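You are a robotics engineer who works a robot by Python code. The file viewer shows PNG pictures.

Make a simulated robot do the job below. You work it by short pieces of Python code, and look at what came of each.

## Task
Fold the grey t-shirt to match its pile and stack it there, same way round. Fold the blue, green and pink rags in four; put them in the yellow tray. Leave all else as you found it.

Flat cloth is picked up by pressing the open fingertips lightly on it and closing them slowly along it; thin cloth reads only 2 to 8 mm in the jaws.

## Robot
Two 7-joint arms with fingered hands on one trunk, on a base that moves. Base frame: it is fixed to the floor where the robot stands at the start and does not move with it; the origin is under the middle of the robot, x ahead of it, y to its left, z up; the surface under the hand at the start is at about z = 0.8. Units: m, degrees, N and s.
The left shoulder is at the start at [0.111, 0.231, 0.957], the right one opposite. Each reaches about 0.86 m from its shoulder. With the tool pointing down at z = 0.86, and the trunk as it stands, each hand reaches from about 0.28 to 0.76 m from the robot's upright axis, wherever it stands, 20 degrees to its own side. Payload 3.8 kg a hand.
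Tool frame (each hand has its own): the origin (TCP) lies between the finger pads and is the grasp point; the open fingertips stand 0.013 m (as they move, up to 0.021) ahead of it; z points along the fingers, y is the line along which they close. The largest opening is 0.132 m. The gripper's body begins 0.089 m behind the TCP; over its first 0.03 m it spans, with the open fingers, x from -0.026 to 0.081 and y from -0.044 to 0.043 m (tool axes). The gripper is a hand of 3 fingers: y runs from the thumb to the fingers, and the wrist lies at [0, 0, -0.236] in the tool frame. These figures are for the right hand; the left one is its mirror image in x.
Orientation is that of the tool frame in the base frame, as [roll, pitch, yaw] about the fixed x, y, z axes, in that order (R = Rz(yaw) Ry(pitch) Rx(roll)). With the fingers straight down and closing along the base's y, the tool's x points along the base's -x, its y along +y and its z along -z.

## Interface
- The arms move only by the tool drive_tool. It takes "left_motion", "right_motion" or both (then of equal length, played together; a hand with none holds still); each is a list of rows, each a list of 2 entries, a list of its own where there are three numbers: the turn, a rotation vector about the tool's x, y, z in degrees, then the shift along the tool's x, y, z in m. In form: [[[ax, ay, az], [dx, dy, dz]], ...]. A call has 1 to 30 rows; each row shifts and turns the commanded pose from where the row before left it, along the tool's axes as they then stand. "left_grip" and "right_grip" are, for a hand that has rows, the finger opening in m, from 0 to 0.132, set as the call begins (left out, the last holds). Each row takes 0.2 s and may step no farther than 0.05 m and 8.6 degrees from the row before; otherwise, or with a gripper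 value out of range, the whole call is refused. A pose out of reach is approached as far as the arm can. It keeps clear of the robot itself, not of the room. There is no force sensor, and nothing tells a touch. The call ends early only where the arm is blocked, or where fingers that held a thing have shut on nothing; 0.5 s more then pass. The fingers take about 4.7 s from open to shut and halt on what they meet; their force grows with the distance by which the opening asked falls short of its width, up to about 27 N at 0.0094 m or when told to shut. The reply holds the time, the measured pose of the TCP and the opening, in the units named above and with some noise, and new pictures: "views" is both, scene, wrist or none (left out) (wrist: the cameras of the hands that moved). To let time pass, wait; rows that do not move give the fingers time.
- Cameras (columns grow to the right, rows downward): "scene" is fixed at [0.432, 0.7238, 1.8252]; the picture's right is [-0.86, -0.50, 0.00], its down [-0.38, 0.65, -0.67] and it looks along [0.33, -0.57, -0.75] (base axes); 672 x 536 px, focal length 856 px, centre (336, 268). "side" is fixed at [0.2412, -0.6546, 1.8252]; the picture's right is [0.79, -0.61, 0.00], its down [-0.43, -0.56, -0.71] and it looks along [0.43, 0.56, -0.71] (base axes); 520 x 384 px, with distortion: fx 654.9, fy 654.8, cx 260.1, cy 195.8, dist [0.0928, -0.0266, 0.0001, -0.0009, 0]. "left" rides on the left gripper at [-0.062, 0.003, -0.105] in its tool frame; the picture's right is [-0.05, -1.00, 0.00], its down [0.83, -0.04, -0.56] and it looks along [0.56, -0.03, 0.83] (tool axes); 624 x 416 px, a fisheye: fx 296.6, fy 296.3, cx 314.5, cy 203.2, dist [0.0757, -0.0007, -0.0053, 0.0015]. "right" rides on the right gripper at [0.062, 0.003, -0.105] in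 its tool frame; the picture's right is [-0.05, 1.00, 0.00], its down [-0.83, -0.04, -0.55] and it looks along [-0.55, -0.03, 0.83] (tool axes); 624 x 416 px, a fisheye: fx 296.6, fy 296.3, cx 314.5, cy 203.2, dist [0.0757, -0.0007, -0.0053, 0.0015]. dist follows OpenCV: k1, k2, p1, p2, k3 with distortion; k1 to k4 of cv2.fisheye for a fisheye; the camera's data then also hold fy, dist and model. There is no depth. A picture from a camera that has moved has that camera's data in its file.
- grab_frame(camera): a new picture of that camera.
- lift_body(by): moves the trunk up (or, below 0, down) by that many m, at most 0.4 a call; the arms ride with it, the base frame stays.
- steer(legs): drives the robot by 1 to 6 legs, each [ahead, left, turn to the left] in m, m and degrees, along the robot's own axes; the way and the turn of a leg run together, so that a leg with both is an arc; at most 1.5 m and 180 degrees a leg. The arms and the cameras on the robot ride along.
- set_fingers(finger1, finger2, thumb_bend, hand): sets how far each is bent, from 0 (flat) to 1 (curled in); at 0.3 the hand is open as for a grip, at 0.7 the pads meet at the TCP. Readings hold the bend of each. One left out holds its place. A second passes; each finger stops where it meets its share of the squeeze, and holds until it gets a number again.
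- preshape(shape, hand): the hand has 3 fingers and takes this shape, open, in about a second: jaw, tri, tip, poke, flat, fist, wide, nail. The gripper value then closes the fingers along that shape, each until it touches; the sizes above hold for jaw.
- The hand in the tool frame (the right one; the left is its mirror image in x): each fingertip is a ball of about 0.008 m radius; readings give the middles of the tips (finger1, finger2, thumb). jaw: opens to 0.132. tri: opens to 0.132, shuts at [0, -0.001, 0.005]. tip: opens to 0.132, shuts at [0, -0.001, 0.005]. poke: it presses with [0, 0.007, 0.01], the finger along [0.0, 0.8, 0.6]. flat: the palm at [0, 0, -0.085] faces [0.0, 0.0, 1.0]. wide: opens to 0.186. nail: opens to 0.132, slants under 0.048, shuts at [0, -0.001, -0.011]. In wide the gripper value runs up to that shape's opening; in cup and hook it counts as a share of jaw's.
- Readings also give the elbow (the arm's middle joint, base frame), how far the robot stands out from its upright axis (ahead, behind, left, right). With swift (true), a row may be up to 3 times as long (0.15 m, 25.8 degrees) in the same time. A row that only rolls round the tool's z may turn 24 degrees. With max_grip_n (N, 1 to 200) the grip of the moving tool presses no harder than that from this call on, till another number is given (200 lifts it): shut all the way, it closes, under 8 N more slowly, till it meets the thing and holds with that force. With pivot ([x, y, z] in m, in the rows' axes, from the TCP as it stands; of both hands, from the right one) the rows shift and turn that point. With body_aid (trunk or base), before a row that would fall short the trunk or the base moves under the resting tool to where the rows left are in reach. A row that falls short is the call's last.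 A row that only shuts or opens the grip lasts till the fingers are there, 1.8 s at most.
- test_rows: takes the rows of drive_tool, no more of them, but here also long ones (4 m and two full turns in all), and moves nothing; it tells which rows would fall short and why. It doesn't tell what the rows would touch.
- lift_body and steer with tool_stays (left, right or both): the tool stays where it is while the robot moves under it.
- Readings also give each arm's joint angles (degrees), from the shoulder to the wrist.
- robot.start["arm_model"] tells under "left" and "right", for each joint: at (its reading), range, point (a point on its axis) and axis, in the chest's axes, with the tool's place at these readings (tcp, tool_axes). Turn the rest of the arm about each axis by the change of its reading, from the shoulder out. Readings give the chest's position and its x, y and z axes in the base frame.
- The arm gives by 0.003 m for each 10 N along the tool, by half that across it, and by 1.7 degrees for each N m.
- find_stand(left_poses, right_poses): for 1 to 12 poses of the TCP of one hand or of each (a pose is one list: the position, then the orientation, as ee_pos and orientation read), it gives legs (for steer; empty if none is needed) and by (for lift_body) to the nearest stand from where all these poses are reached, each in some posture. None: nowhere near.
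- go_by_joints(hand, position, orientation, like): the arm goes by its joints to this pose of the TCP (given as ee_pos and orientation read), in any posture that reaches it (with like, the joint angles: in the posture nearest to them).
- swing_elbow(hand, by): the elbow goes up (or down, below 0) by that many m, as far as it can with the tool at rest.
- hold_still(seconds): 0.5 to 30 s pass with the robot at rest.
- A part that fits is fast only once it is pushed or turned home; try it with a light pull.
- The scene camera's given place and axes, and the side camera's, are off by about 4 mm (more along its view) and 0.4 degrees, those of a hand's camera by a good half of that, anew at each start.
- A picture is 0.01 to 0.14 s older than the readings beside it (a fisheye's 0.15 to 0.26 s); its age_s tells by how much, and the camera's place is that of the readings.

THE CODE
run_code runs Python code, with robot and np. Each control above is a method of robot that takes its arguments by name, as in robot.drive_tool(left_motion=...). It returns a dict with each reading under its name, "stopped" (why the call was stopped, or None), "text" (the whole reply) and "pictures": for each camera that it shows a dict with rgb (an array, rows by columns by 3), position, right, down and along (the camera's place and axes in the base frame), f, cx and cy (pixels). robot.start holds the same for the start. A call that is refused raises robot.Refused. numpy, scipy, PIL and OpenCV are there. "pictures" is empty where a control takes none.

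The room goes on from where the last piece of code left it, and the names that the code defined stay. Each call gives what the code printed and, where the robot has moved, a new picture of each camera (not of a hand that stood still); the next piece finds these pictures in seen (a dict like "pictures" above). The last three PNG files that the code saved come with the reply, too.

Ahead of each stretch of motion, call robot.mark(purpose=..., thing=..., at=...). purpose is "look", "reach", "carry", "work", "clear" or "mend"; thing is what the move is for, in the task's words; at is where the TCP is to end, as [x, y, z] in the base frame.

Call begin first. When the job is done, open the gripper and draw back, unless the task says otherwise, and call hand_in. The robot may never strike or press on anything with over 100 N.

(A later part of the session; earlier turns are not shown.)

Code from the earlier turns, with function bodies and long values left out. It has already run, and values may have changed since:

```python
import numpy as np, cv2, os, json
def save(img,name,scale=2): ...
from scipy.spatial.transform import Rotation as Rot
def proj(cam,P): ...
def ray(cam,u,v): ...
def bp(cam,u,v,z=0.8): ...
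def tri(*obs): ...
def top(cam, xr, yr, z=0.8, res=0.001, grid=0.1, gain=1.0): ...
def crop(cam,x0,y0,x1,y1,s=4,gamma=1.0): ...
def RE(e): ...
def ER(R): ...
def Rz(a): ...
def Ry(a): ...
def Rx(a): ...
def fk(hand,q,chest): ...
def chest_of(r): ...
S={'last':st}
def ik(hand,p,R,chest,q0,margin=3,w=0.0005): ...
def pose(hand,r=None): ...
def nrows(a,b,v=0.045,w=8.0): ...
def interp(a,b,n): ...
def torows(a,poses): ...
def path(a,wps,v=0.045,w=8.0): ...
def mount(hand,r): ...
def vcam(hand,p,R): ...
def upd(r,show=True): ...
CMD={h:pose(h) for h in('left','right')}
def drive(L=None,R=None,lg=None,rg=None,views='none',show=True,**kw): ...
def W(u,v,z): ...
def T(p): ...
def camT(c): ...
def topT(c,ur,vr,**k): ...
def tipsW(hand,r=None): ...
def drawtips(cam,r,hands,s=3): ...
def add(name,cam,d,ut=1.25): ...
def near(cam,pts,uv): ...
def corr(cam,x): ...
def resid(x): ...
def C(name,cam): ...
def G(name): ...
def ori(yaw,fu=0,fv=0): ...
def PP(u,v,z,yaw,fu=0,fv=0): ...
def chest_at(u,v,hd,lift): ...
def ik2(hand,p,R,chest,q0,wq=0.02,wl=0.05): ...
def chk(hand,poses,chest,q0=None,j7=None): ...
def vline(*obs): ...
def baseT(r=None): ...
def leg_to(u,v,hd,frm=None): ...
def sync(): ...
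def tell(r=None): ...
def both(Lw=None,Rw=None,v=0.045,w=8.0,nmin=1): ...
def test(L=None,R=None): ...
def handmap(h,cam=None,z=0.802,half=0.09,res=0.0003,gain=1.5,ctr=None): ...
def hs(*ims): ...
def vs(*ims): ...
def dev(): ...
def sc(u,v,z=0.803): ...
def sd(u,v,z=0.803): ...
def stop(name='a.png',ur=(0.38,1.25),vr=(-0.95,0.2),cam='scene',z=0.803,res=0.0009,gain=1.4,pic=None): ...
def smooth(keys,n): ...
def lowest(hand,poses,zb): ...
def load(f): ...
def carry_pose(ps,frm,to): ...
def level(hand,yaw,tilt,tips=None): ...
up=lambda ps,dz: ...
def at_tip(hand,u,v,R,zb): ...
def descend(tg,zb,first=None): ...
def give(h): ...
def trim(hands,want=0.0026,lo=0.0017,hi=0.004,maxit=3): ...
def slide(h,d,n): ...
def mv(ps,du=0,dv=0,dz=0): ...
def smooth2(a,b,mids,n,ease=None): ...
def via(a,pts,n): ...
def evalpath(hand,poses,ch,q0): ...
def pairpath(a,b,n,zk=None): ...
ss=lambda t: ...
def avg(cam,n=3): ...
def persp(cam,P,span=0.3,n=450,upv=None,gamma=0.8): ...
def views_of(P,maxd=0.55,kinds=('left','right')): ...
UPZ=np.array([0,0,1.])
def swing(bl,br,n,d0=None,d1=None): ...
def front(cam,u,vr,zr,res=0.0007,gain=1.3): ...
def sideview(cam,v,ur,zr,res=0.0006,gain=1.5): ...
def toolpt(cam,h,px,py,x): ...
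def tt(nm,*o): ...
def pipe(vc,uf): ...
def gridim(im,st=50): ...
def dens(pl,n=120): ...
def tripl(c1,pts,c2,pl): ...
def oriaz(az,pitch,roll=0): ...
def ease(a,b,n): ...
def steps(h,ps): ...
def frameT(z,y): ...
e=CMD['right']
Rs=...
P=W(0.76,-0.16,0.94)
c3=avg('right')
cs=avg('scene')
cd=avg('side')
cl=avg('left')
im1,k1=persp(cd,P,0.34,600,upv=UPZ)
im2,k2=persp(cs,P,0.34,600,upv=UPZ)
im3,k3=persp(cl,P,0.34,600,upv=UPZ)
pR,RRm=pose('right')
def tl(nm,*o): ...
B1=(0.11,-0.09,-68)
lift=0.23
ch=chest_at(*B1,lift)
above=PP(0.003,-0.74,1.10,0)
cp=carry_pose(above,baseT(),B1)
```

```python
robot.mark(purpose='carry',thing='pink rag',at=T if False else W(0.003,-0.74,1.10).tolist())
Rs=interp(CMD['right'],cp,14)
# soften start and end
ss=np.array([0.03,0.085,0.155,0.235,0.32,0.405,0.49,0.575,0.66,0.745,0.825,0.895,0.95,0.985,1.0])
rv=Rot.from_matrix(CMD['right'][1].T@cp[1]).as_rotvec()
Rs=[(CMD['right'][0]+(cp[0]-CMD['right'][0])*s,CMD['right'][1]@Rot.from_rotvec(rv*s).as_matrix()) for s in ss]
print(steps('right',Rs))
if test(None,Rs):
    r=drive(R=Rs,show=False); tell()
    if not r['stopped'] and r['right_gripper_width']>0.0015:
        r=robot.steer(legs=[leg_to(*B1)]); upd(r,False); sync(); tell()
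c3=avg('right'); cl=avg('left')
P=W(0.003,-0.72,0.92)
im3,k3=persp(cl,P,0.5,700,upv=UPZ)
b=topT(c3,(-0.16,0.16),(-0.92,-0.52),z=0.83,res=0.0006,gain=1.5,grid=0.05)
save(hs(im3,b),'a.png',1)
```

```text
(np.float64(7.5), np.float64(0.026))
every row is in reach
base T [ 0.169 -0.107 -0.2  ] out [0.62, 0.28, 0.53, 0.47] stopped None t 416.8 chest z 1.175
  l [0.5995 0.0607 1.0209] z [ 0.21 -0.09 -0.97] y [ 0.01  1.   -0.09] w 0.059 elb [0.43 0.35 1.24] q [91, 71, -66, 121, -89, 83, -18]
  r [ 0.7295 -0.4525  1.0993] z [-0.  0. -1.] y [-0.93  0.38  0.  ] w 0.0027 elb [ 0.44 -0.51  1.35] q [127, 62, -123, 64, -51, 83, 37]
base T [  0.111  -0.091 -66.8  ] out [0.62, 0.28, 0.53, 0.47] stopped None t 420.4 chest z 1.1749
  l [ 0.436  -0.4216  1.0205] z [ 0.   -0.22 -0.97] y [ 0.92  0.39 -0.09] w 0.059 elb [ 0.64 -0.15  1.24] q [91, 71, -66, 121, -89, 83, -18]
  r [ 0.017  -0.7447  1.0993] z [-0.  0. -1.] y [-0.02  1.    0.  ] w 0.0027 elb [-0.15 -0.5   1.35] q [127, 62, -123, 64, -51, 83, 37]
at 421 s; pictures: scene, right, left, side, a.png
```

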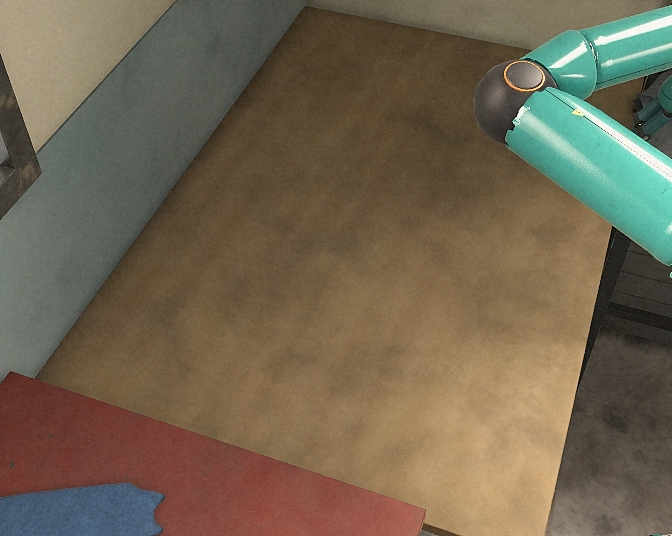

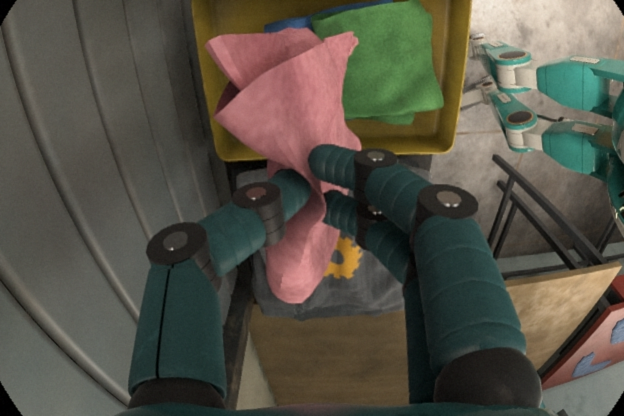

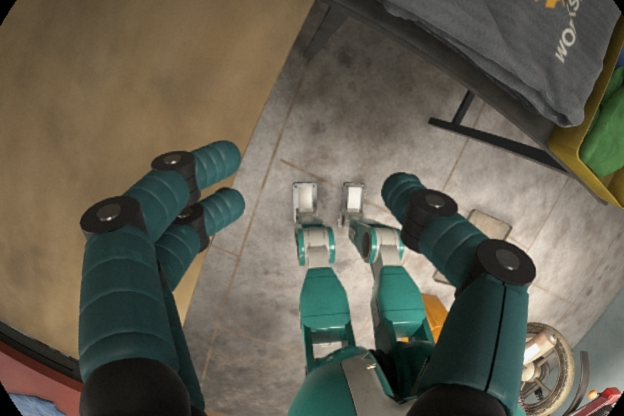

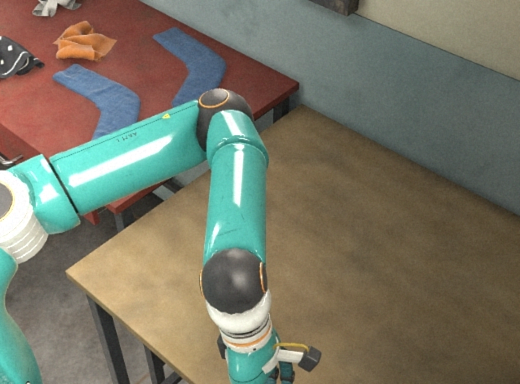

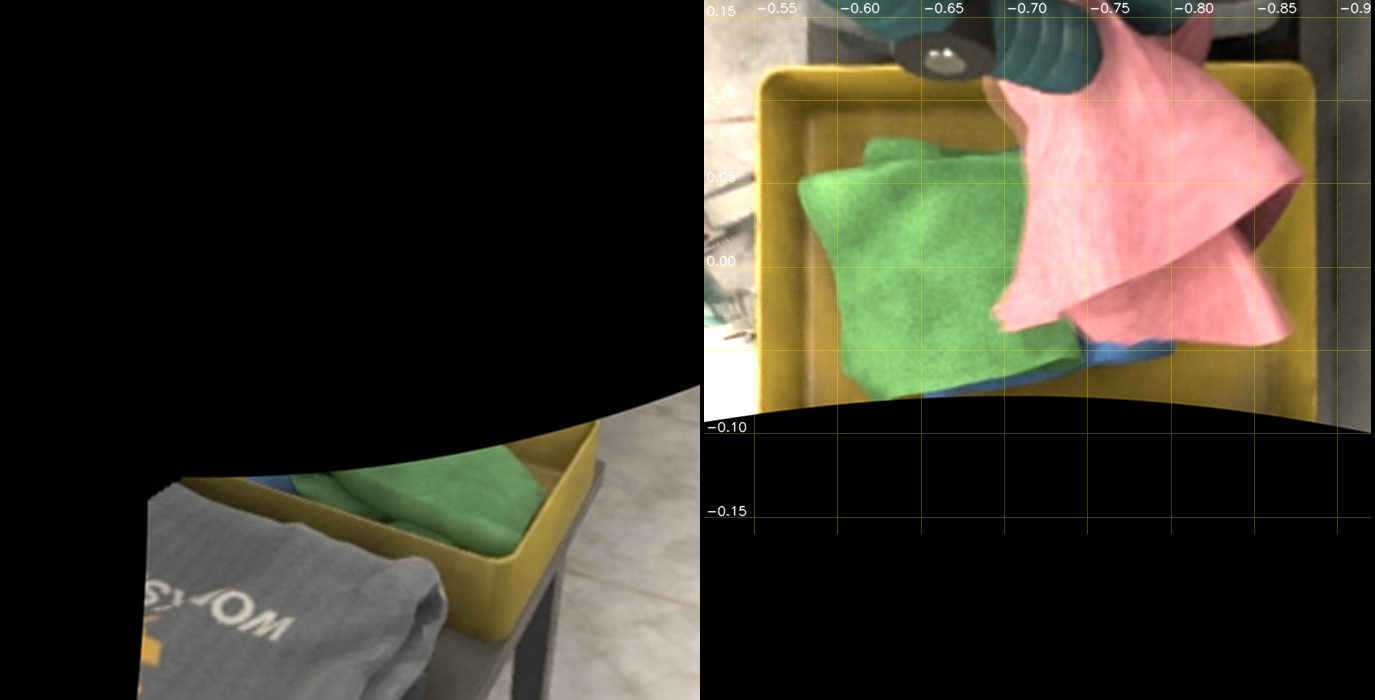

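```python
robot.mark(purpose='carry',thing='pink rag',at=W(0.003,-0.68,0.872).tolist())
p0=T(CMD['right'][0])
Rs=smooth([(p0[0],p0[1],p0[2],1.2,0,0),(0.008,-0.775,1.065,0.5,0,-9),(0.003,-0.795,1.03,0,0,-17),(0.003,-0.802,1.0,0,0,-22)],7)
print(steps('right',Rs))
if test(None,Rs):
    r=drive(R=Rs,show=False); tell()
c3=avg('right'); cl=avg('left')
b=sideview(c3,-0.8,(-0.1,0.1),(0.78,1.0)) if False else None
im3,k3=persp(c3,W(0.003,-0.80,0.87),0.36,800,upv=W(-1,0,0))
save(im3,'a.png',1)
```

```text
(np.float64(4.1), np.float64(0.021))
every row is in reach
base T [  0.111  -0.091 -66.8  ] out [0.65, 0.28, 0.53, 0.51] stopped None t 422.7 chest z 1.1758
  l [ 0.4361 -0.4214  1.0208] z [ 0.   -0.22 -0.97] y [ 0.92  0.39 -0.09] w 0.059 elb [ 0.64 -0.15  1.24] q [91, 71, -66, 121, -89, 83, -18]
  r [ 0.0026 -0.8014  1.0005] z [-0.   -0.37 -0.93] y [ 0.    0.93 -0.37] w 0.0025 elb [-0.18 -0.5   1.32] q [119, 68, -123, 82, -79, 54, 57]
at 423 s; pictures: scene, right, side, a.png
```

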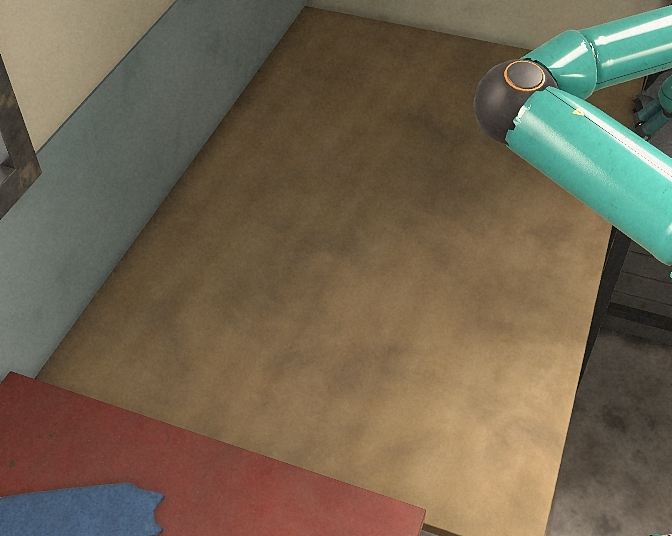

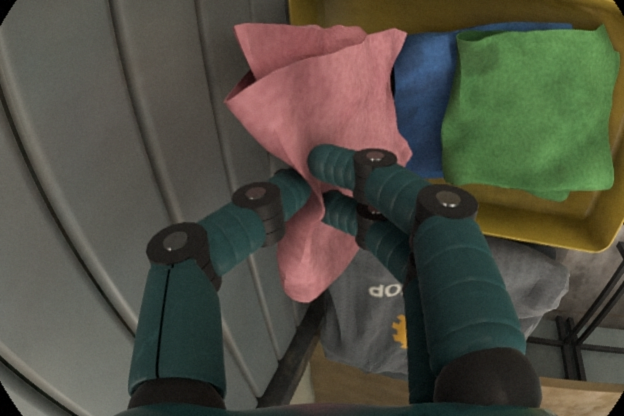

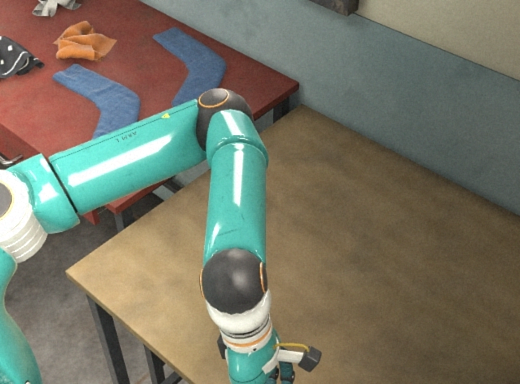

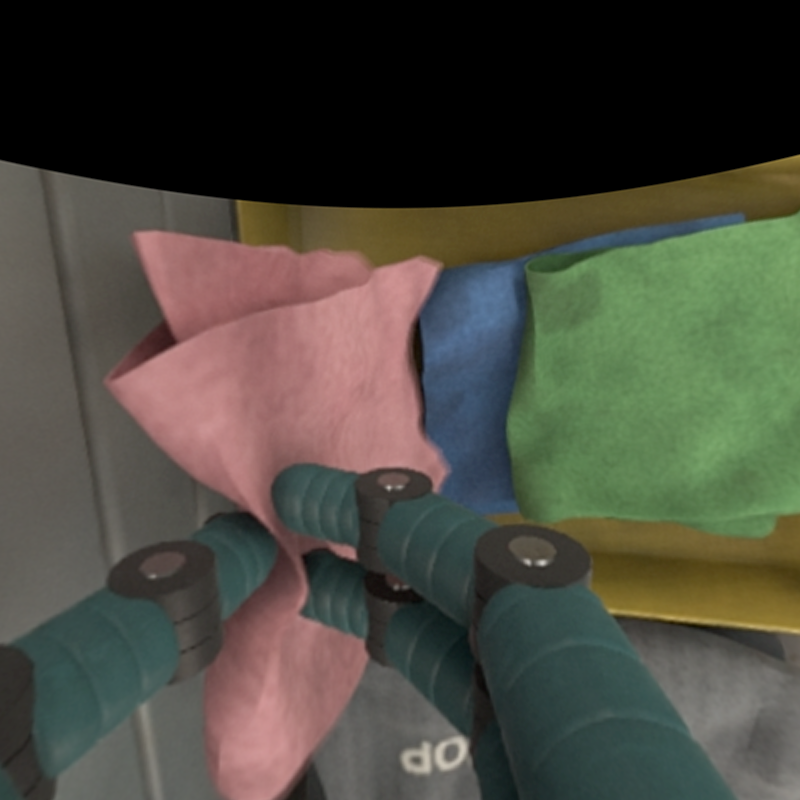

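```python
pR,RRm=pose('right')
for nm,px,zs in[('finger-side far end',(405,33),(0.85,0.86)),('finger-side loop end',(411,156),(0.835,0.85)),('inner end',(366,33),(0.85,0.86)),('blue edge',(395,70),(0.815,0.83)),('green fold far',(458,40),(0.84,0.85)),('green fold mid',(443,130),(0.84,0.85)),('rim far',(290,10),(0.868,0.86))]:
    print(nm,[T(bp(c3,*px,z=z)).round(3) for z in zs])
im3,k3=persp(cl,W(0.02,-0.72,0.86),0.4,700,upv=UPZ)
save(im3,'a.png',1); save(c3['rgb'],'b.png',2)
```

```text
finger-side far end [array([-0.055, -0.786,  0.85 ]), array([-0.055, -0.785,  0.86 ])]
finger-side loop end [array([ 0.054, -0.775,  0.835]), array([ 0.047, -0.774,  0.85 ])]
inner end [array([-0.054, -0.816,  0.85 ]), array([-0.055, -0.814,  0.86 ])]
blue edge [array([-0.021, -0.797,  0.815]), array([-0.023, -0.796,  0.83 ])]
green fold far [array([-0.052, -0.745,  0.84 ]), array([-0.052, -0.746,  0.85 ])]
green fold mid [array([ 0.023, -0.75 ,  0.84 ]), array([ 0.02, -0.75,  0.85])]
rim far [array([-0.075, -0.872,  0.868]), array([-0.075, -0.876,  0.86 ])]
at 423 s; pictures: a.png, b.png
```

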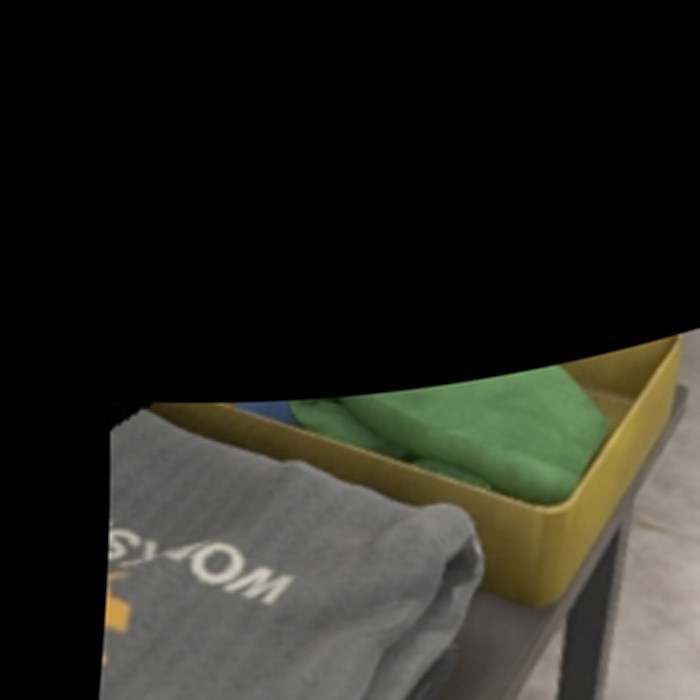

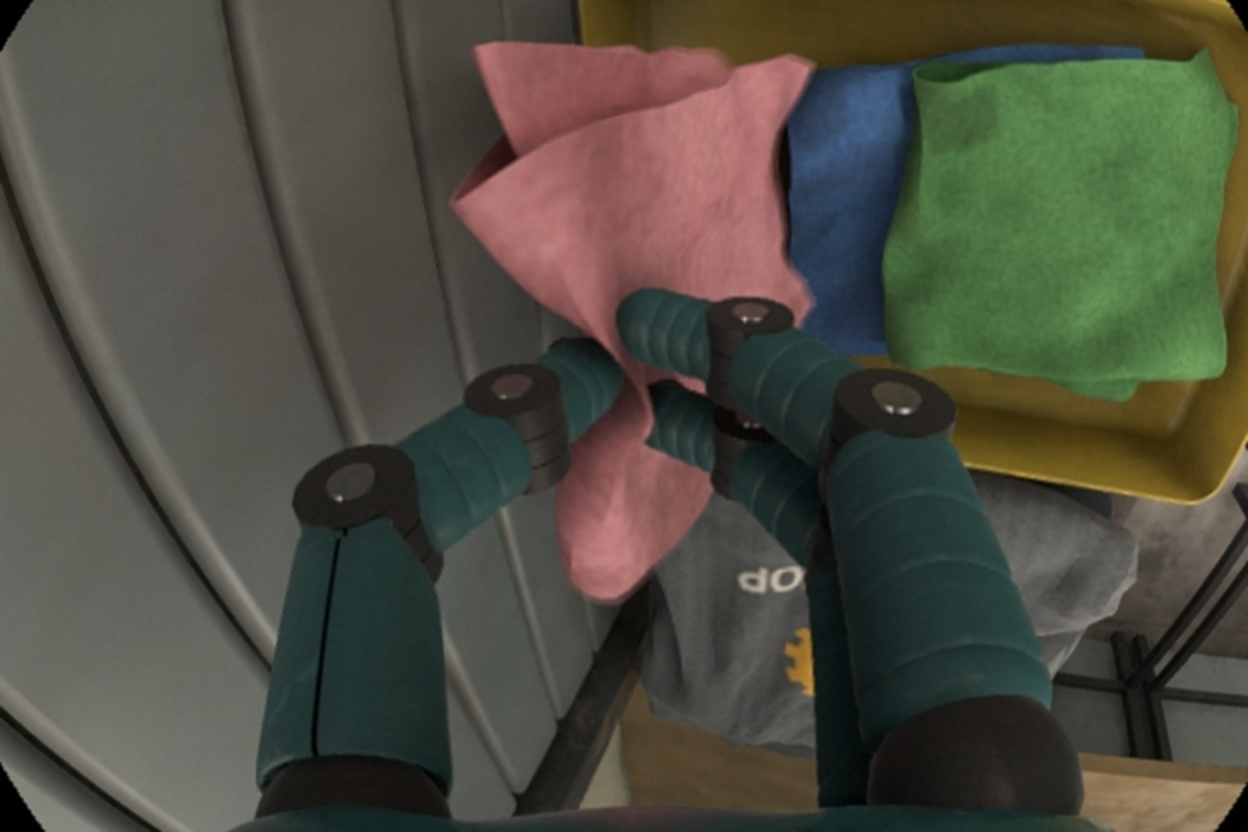

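```python
Rs=[PP(0.003,v,z,0,0,fv) for v,z,fv in[(-0.814,0.995,-23),(-0.824,0.985,-24),(-0.826,0.973,-25),(-0.818,0.963,-26),(-0.802,0.955,-28),(-0.783,0.945,-30),(-0.763,0.934,-32)]]
print(steps('right',Rs))
if test(None,Rs):
    r=drive(R=Rs,show=False); tell()
c3=avg('right'); cl=avg('left')
im3,k3=persp(cl,W(0.02,-0.72,0.86),0.4,700,upv=UPZ)
save(im3,'a.png',1); save(c3['rgb'],'b.png',2)
```

```text
(np.float64(2.0), np.float64(0.023))
every row is in reach
base T [  0.111  -0.091 -66.8  ] out [0.6, 0.28, 0.53, 0.54] stopped None t 426.7 chest z 1.1754
  l [ 0.4361 -0.4213  1.0204] z [ 0.   -0.22 -0.98] y [ 0.92  0.39 -0.09] w 0.059 elb [ 0.64 -0.15  1.24] q [91, 71, -66, 121, -89, 83, -18]
  r [ 0.0028 -0.7622  0.9332] z [ 0.   -0.53 -0.85] y [ 0.    0.85 -0.53] w 0.0025 elb [-0.21 -0.5   1.3 ] q [113, 72, -122, 102, -113, 48, 90]
at 427 s; pictures: scene, right, side, a.png, b.png
```

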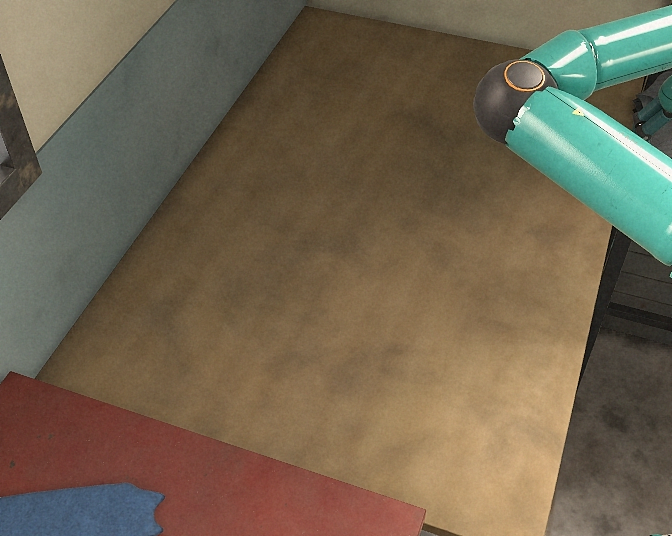

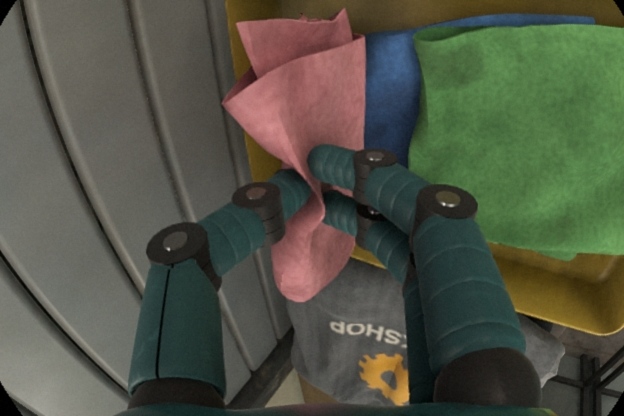

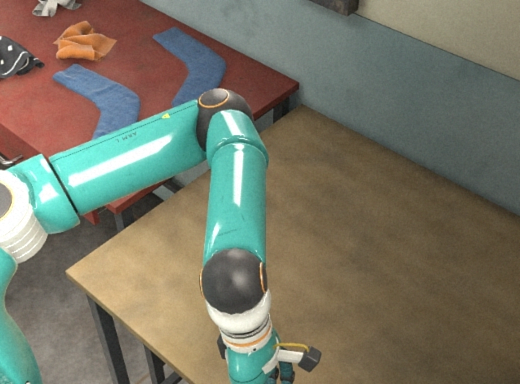

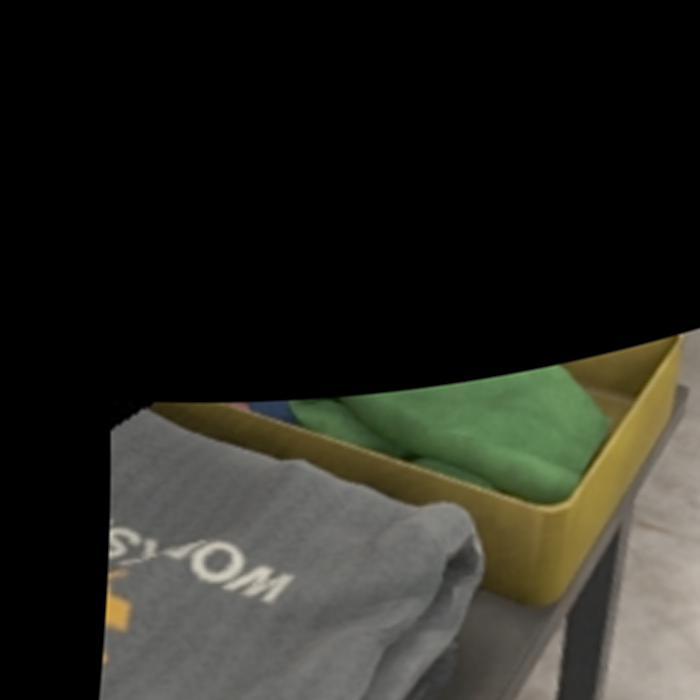

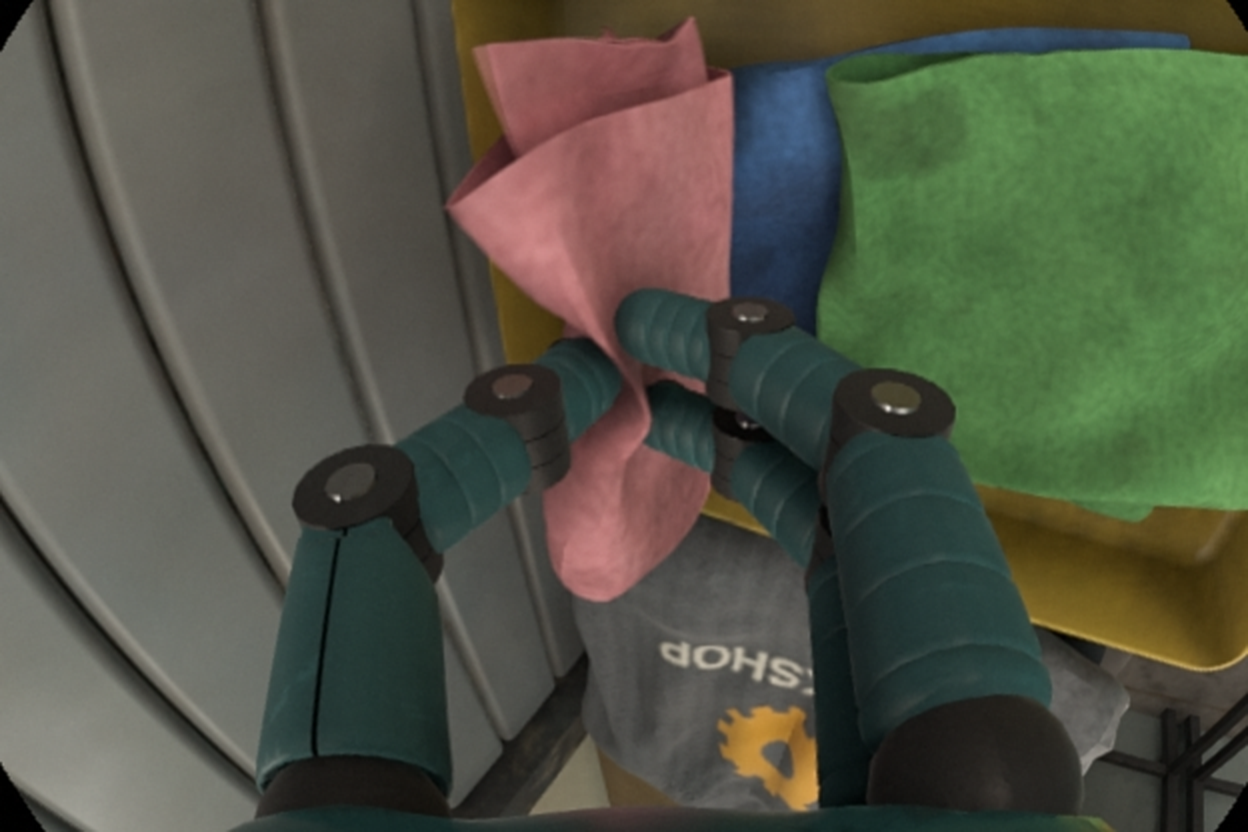

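```python
Rs=[PP(0.003,v,z,0,0,fv) for v,z,fv in[(-0.745,0.922,-33),(-0.726,0.908,-34),(-0.708,0.894,-35),(-0.694,0.883,-35),(-0.685,0.876,-35)]]
print(steps('right',Rs))
if test(None,Rs):
    r=drive(R=Rs,show=False); tell(); dev()
c3=avg('right'); cl=avg('left')
im3,k3=persp(cl,W(0.02,-0.72,0.86),0.4,700,upv=UPZ)
save(im3,'a.png',1); save(c3['rgb'],'b.png',2)
```

```text
(np.float64(1.0), np.float64(0.024))
every row is in reach
base T [  0.111  -0.091 -66.8  ] out [0.53, 0.28, 0.53, 0.54] stopped None t 428.5 chest z 1.1748
  l [ 0.436  -0.4215  1.0206] z [ 0.   -0.22 -0.97] y [ 0.92  0.39 -0.09] w 0.059 elb [ 0.64 -0.15  1.24] q [91, 71, -66, 121, -89, 83, -18]
  r [ 0.0031 -0.6838  0.8757] z [ 0.   -0.57 -0.82] y [ 0.    0.82 -0.57] w 0.0025 elb [-0.22 -0.51  1.27] q [106, 73, -123, 119, -137, 56, 115]
left dev mm [0.  0.1 0.1] rot [0. 0. 0.] w 0.059 tips [[-11.9, 37.2, 5.4], [11.4, 37.4, 5.8], [0.2, -38.8, 3.6]] tipz [1.0066 1.0014 1.0124] [0.52, 0.52, 0.52]
right dev mm [ 0.1  1.2 -0.3] rot [-0.2 -0.2  0.1] w 0.0025 tips [[12.0, 3.5, 3.5], [-11.7, 6.4, 4.9], [-0.4, -10.7, 4.3]] tipz [0.8628 0.8601 0.8703] [0.72, 0.71, 0.68]
at 429 s; pictures: scene, right, side, a.png, b.png
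```

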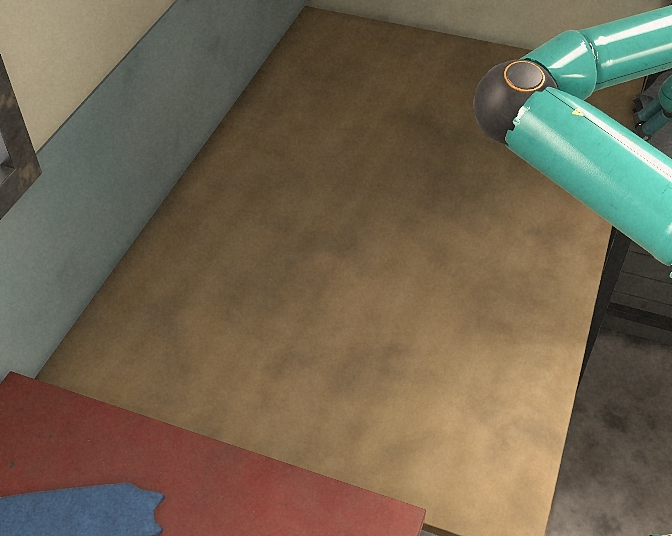

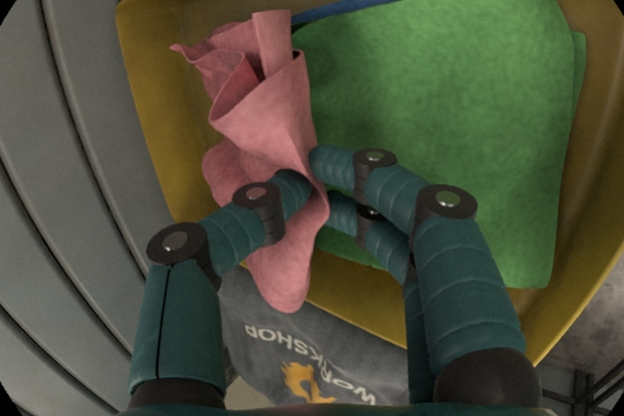

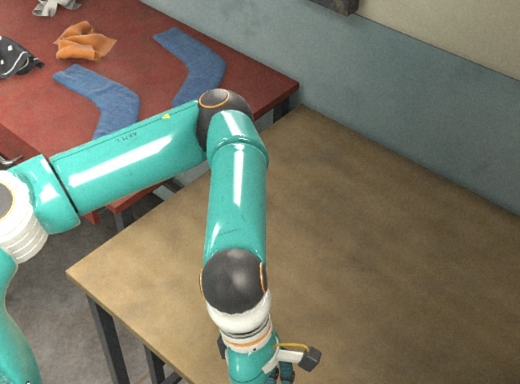

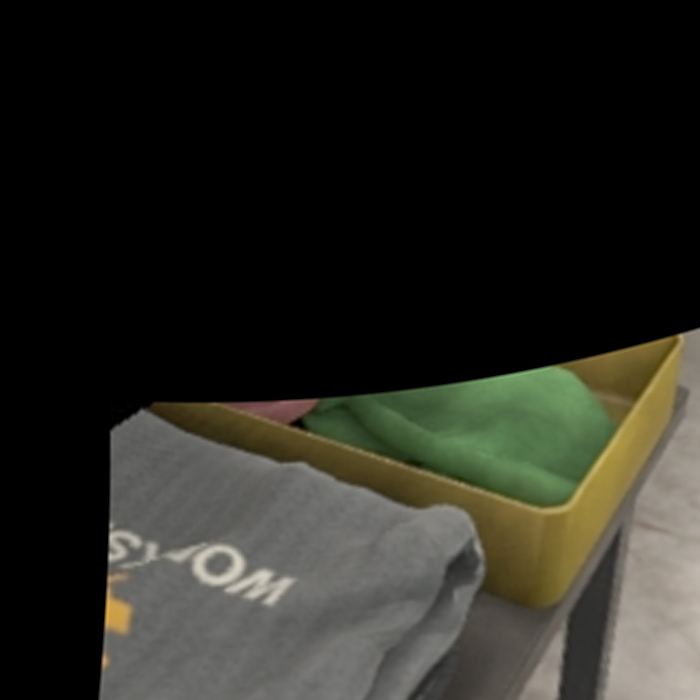

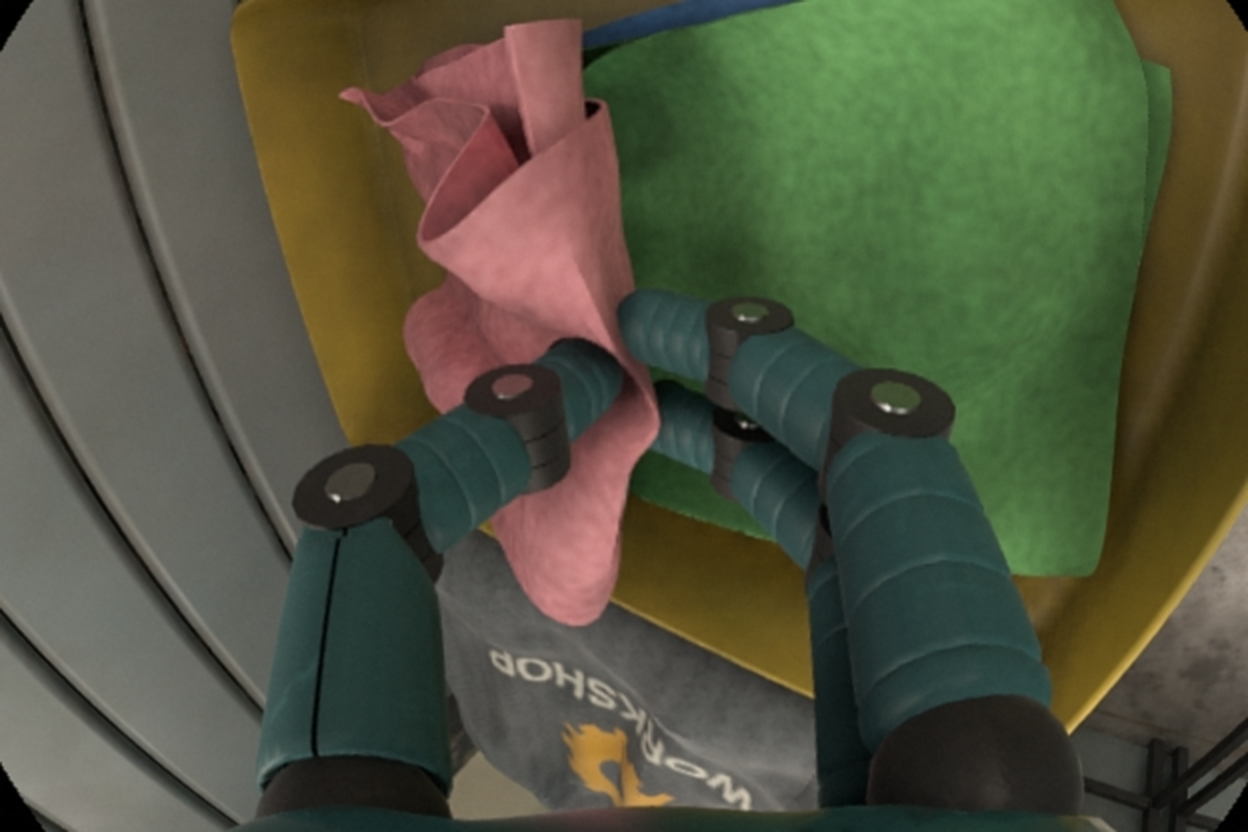

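```python
for nm,px,zs in[('top far corner',(172,47),(0.81,0.825,0.84)),('loop end',(203,165),(0.81,0.825,0.84)),('inner far end',(232,23),(0.81,0.825,0.84)),('ridge far',(254,13),(0.86,0.87,0.88)),('loop top',(288,312),(0.86,0.87,0.88))]:
    print(nm,[T(bp(c3,*px,z=z)).round(3) for z in zs])
b=topT(c3,(-0.14,0.14),(-0.90,-0.54),z=0.825,res=0.0004,gain=1.3,grid=0.05)
save(b,'a.png',1)
```

```text
top far corner [array([-0.058, -0.885,  0.81 ]), array([-0.058, -0.859,  0.825]), array([-0.058, -0.832,  0.84 ])]
loop end [array([ 0.062, -0.876,  0.81 ]), array([ 0.05 , -0.851,  0.825]), array([ 0.038, -0.825,  0.84 ])]
inner far end [array([-0.068, -0.797,  0.81 ]), array([-0.067, -0.779,  0.825]), array([-0.066, -0.762,  0.84 ])]
ridge far [array([-0.068, -0.723,  0.86 ]), array([-0.067, -0.713,  0.87 ]), array([-0.066, -0.703,  0.88 ])]
loop top [array([ 0.139, -0.732,  0.86 ]), array([ 0.119, -0.721,  0.87 ]), array([ 0.099, -0.71 ,  0.88 ])]
at 429 s; pictures: a.png
```

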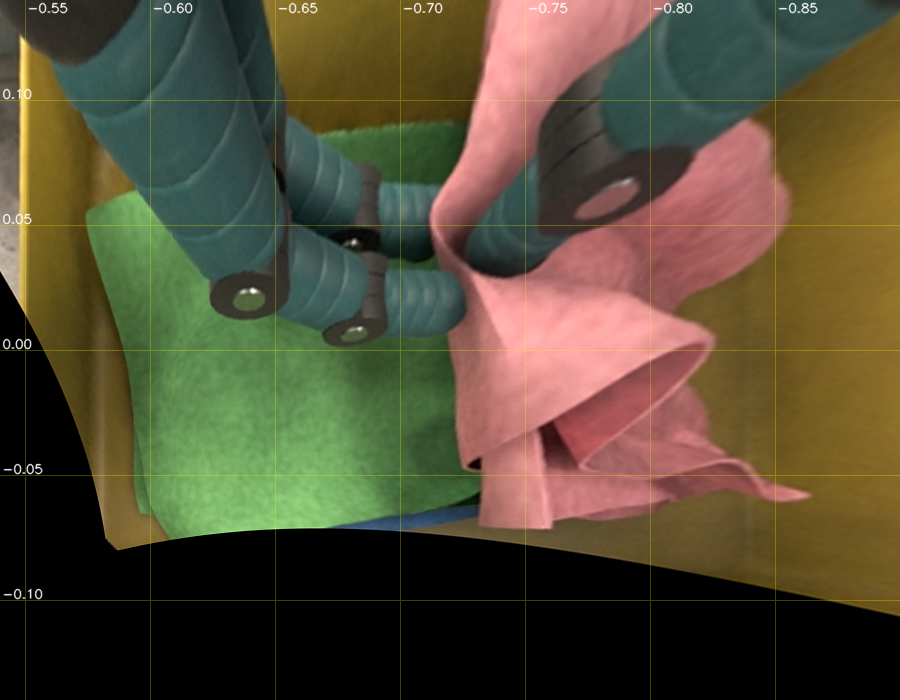

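```python
Rs=[PP(0.003,v,z,0,0,fv) for v,z,fv in[(-0.679,0.874,-35),(-0.676,0.873,-35)]]
r=drive(R=Rs,show=False)
robot.mark(purpose='clear',thing='pink rag',at=W(0.003,-0.70,1.02).tolist())
r=drive(R=[PP(0.003,-0.676,0.875,0,0,-35)]*2+[PP(0.003,-0.676,0.876,0,0,-35)]*3,rg=0.03,max_grip_n=200,show=False); dev()
b0=G('right')['rgb']
save(b0,'b.png',2)
```

```text
left dev mm [0.  0.2 0.1] rot [0. 0. 0.] w 0.059 tips [[-11.9, 37.2, 5.4], [11.4, 37.4, 5.8], [0.2, -38.8, 3.6]] tipz [1.0066 1.0014 1.0124] [0.52, 0.52, 0.52]
right dev mm [-0.3  0.6 -0.1] rot [-0.3 -0.   0.1] w 0.029 tips [[12.1, 23.1, 4.6], [-11.9, 23.4, 5.6], [-0.2, -23.8, 3.6]] tipz [0.8509 0.85   0.8785] [0.61, 0.61, 0.61]
at 430 s; pictures: scene, right, side, b.png
```

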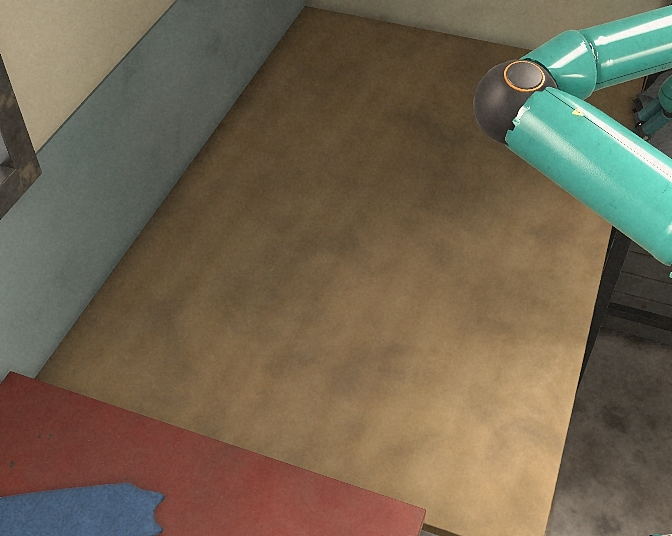

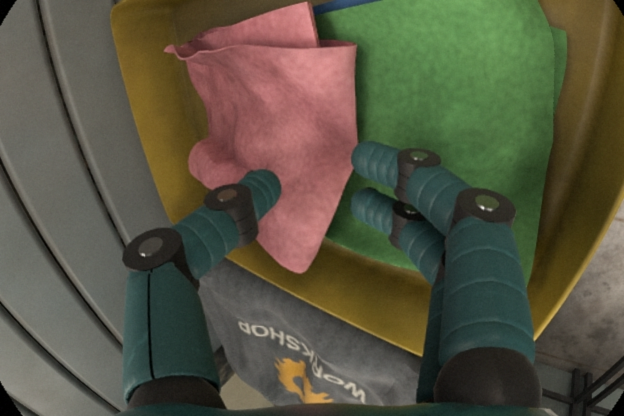

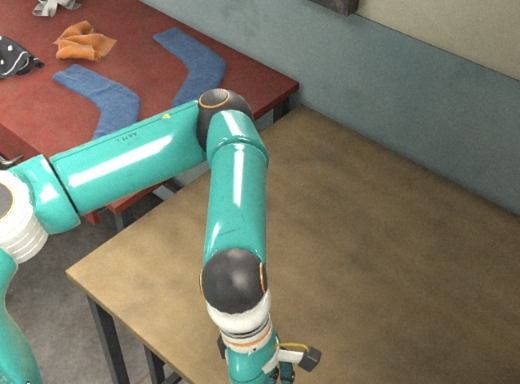

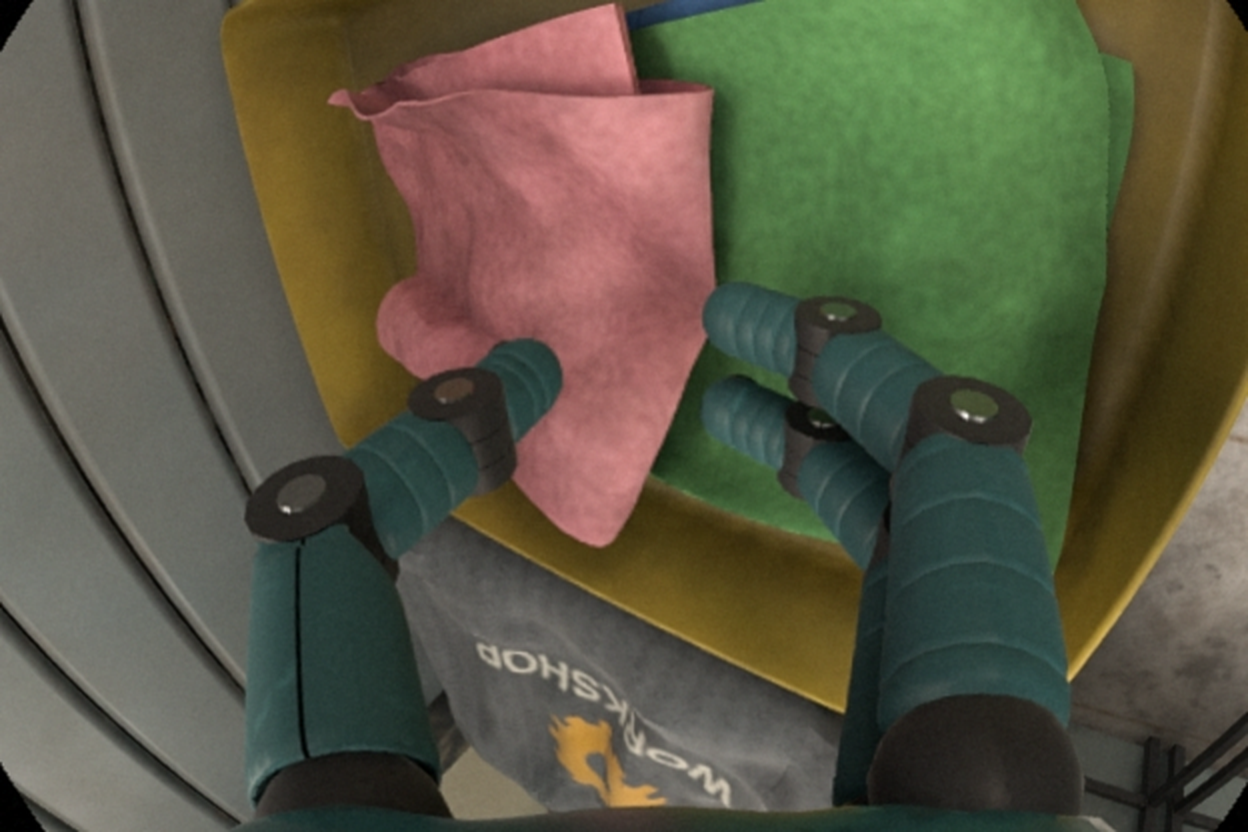

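```python
Rs=[PP(u,v,z,0,0,fv) for u,v,z,fv in[(0.003,-0.668,0.881,-35),(0.003,-0.661,0.893,-33),(0.005,-0.658,0.915,-28),(0.012,-0.666,0.945,-21),(0.024,-0.68,0.975,-14),(0.038,-0.695,1.0,-7),(0.05,-0.705,1.02,0)]]
print(steps('right',Rs))
if test(None,Rs):
    r=drive(R=Rs,rg=None,show=False); tell()
c4=avg('right',4)
b=topT(c4,(-0.14,0.14),(-0.90,-0.54),z=0.84,res=0.0004,gain=1.3,grid=0.05)
save(b,'a.png',1); save(c4['rgb'],'b.png',2)
```

```text
(np.float64(7.0), np.float64(0.035))
every row is in reach
base T [  0.111  -0.091 -66.8  ] out [0.6, 0.28, 0.53, 0.5] stopped None t 432.2 chest z 1.1751
  l [ 0.4361 -0.4215  1.0205] z [ 0.   -0.22 -0.97] y [ 0.92  0.39 -0.09] w 0.059 elb [ 0.64 -0.15  1.24] q [91, 71, -66, 121, -89, 83, -18]
  r [ 0.0503 -0.7046  1.0198] z [-0.  0. -1.] y [-0.  1.  0.] w 0.029 elb [-0.17 -0.51  1.32] q [117, 65, -111, 80, -62, 76, 53]
at 432 s; pictures: scene, right, side, a.png, b.png
```

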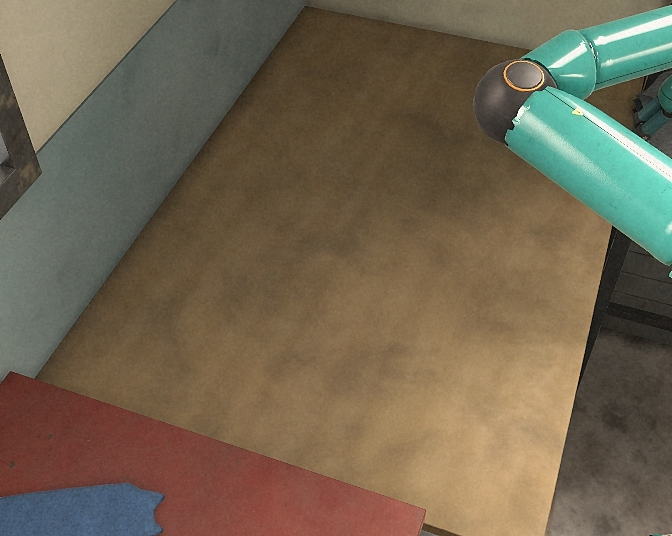

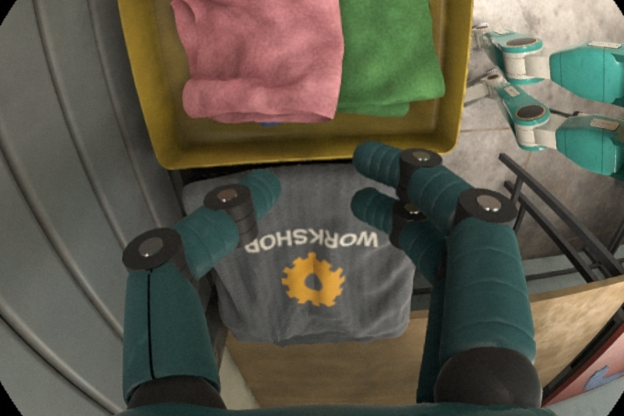

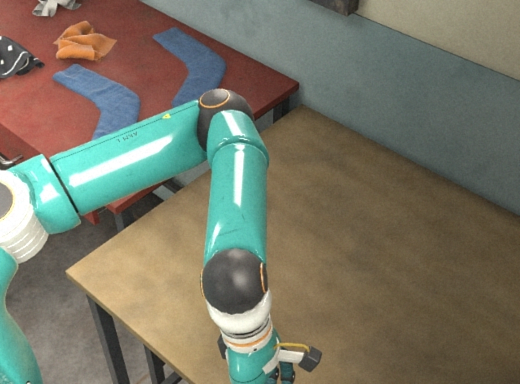

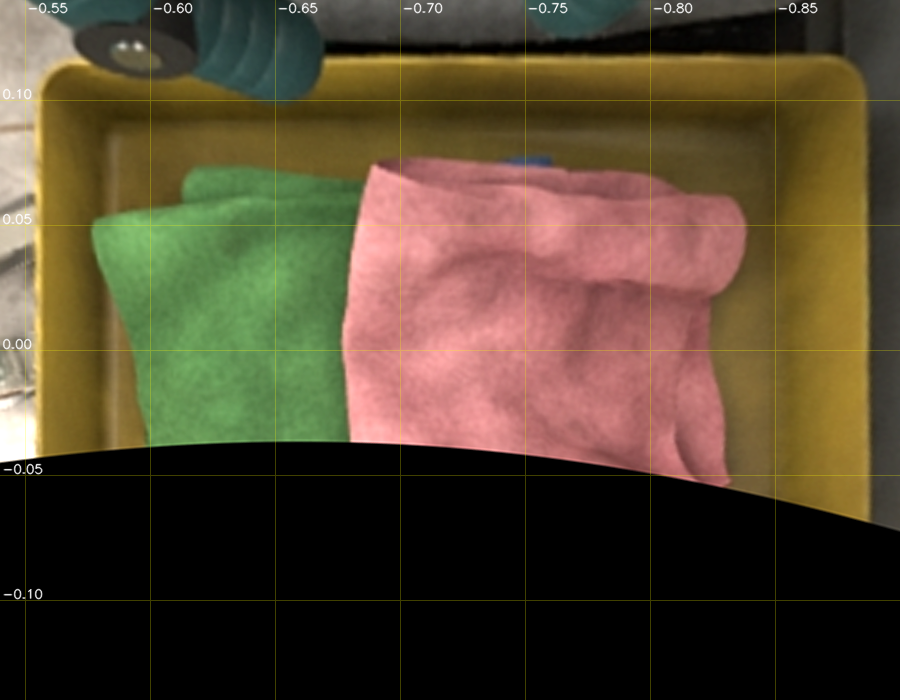

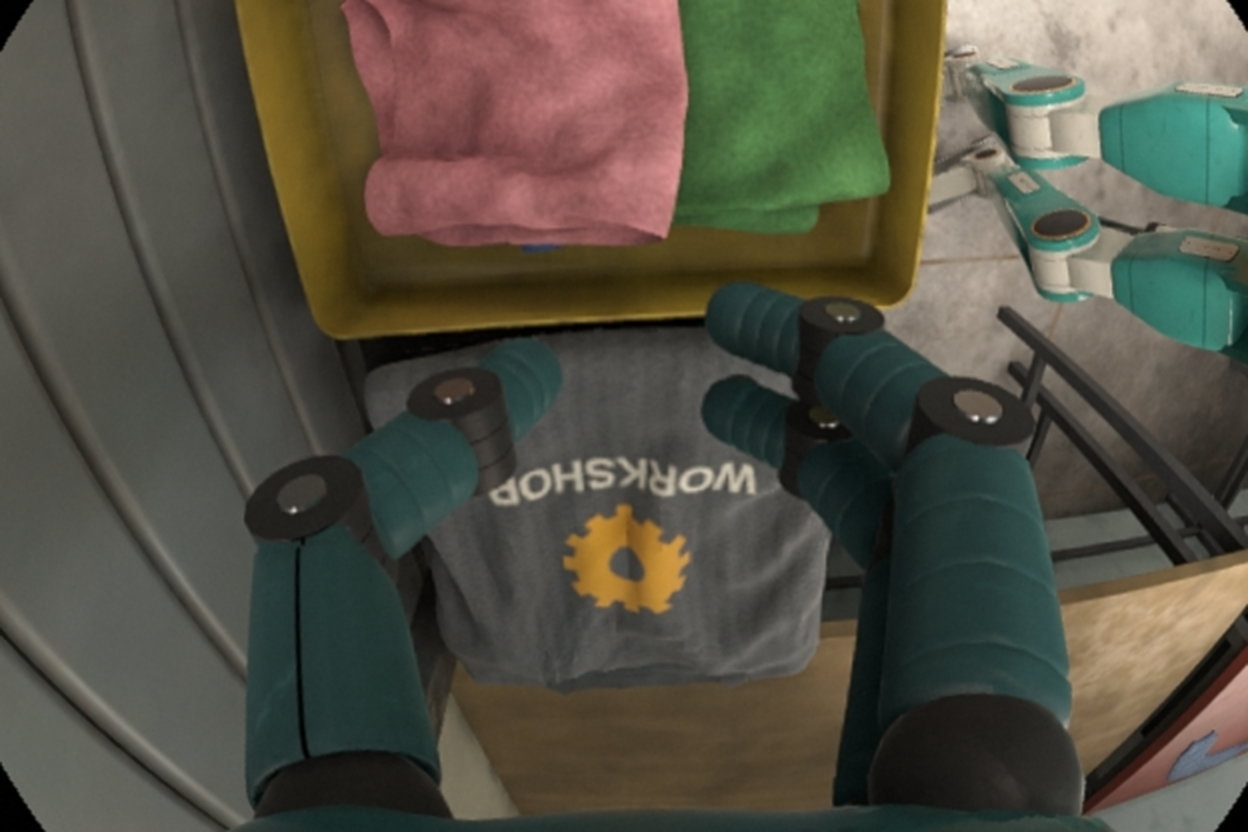

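```python
robot.mark(purpose='clear',thing='pink rag',at=W(-0.03,-0.60,1.08).tolist())
Rs=ease(CMD['right'],PP(-0.03,-0.60,1.08,0,0,-8),10)
print(steps('right',Rs))
if test(None,Rs):
    r=drive(R=Rs,rg=0.08,show=False); tell()
c5=avg('right',4); cl=avg('left',4)
b=topT(c5,(-0.14,0.52),(-0.92,-0.52),z=0.85,res=0.0007,gain=1.3,grid=0.05)
im3,k3=persp(c5,W(0.0,-0.72,0.85),0.36,940,upv=W(1,0,0))
save(hs(b,im3),'a.png',1); save(c5['rgb'],'b.png',2)
```

```text
(np.float64(1.2), np.float64(0.021))
every row is in reach
base T [  0.111  -0.091 -66.8  ] out [0.49, 0.28, 0.53, 0.58] stopped None t 434.7 chest z 1.1744
  l [ 0.4361 -0.4214  1.0207] z [ 0.   -0.22 -0.97] y [ 0.92  0.39 -0.09] w 0.059 elb [ 0.64 -0.15  1.24] q [91, 71, -65, 122, -89, 83, -18]
  r [-0.0296 -0.5994  1.0803] z [ 0.   -0.14 -0.99] y [ 0.    0.99 -0.14] w 0.0798 elb [-0.29 -0.43  1.34] q [135, 91, -115, 117, -73, 79, 68]
at 435 s; pictures: scene, right, side, a.png, b.png
```

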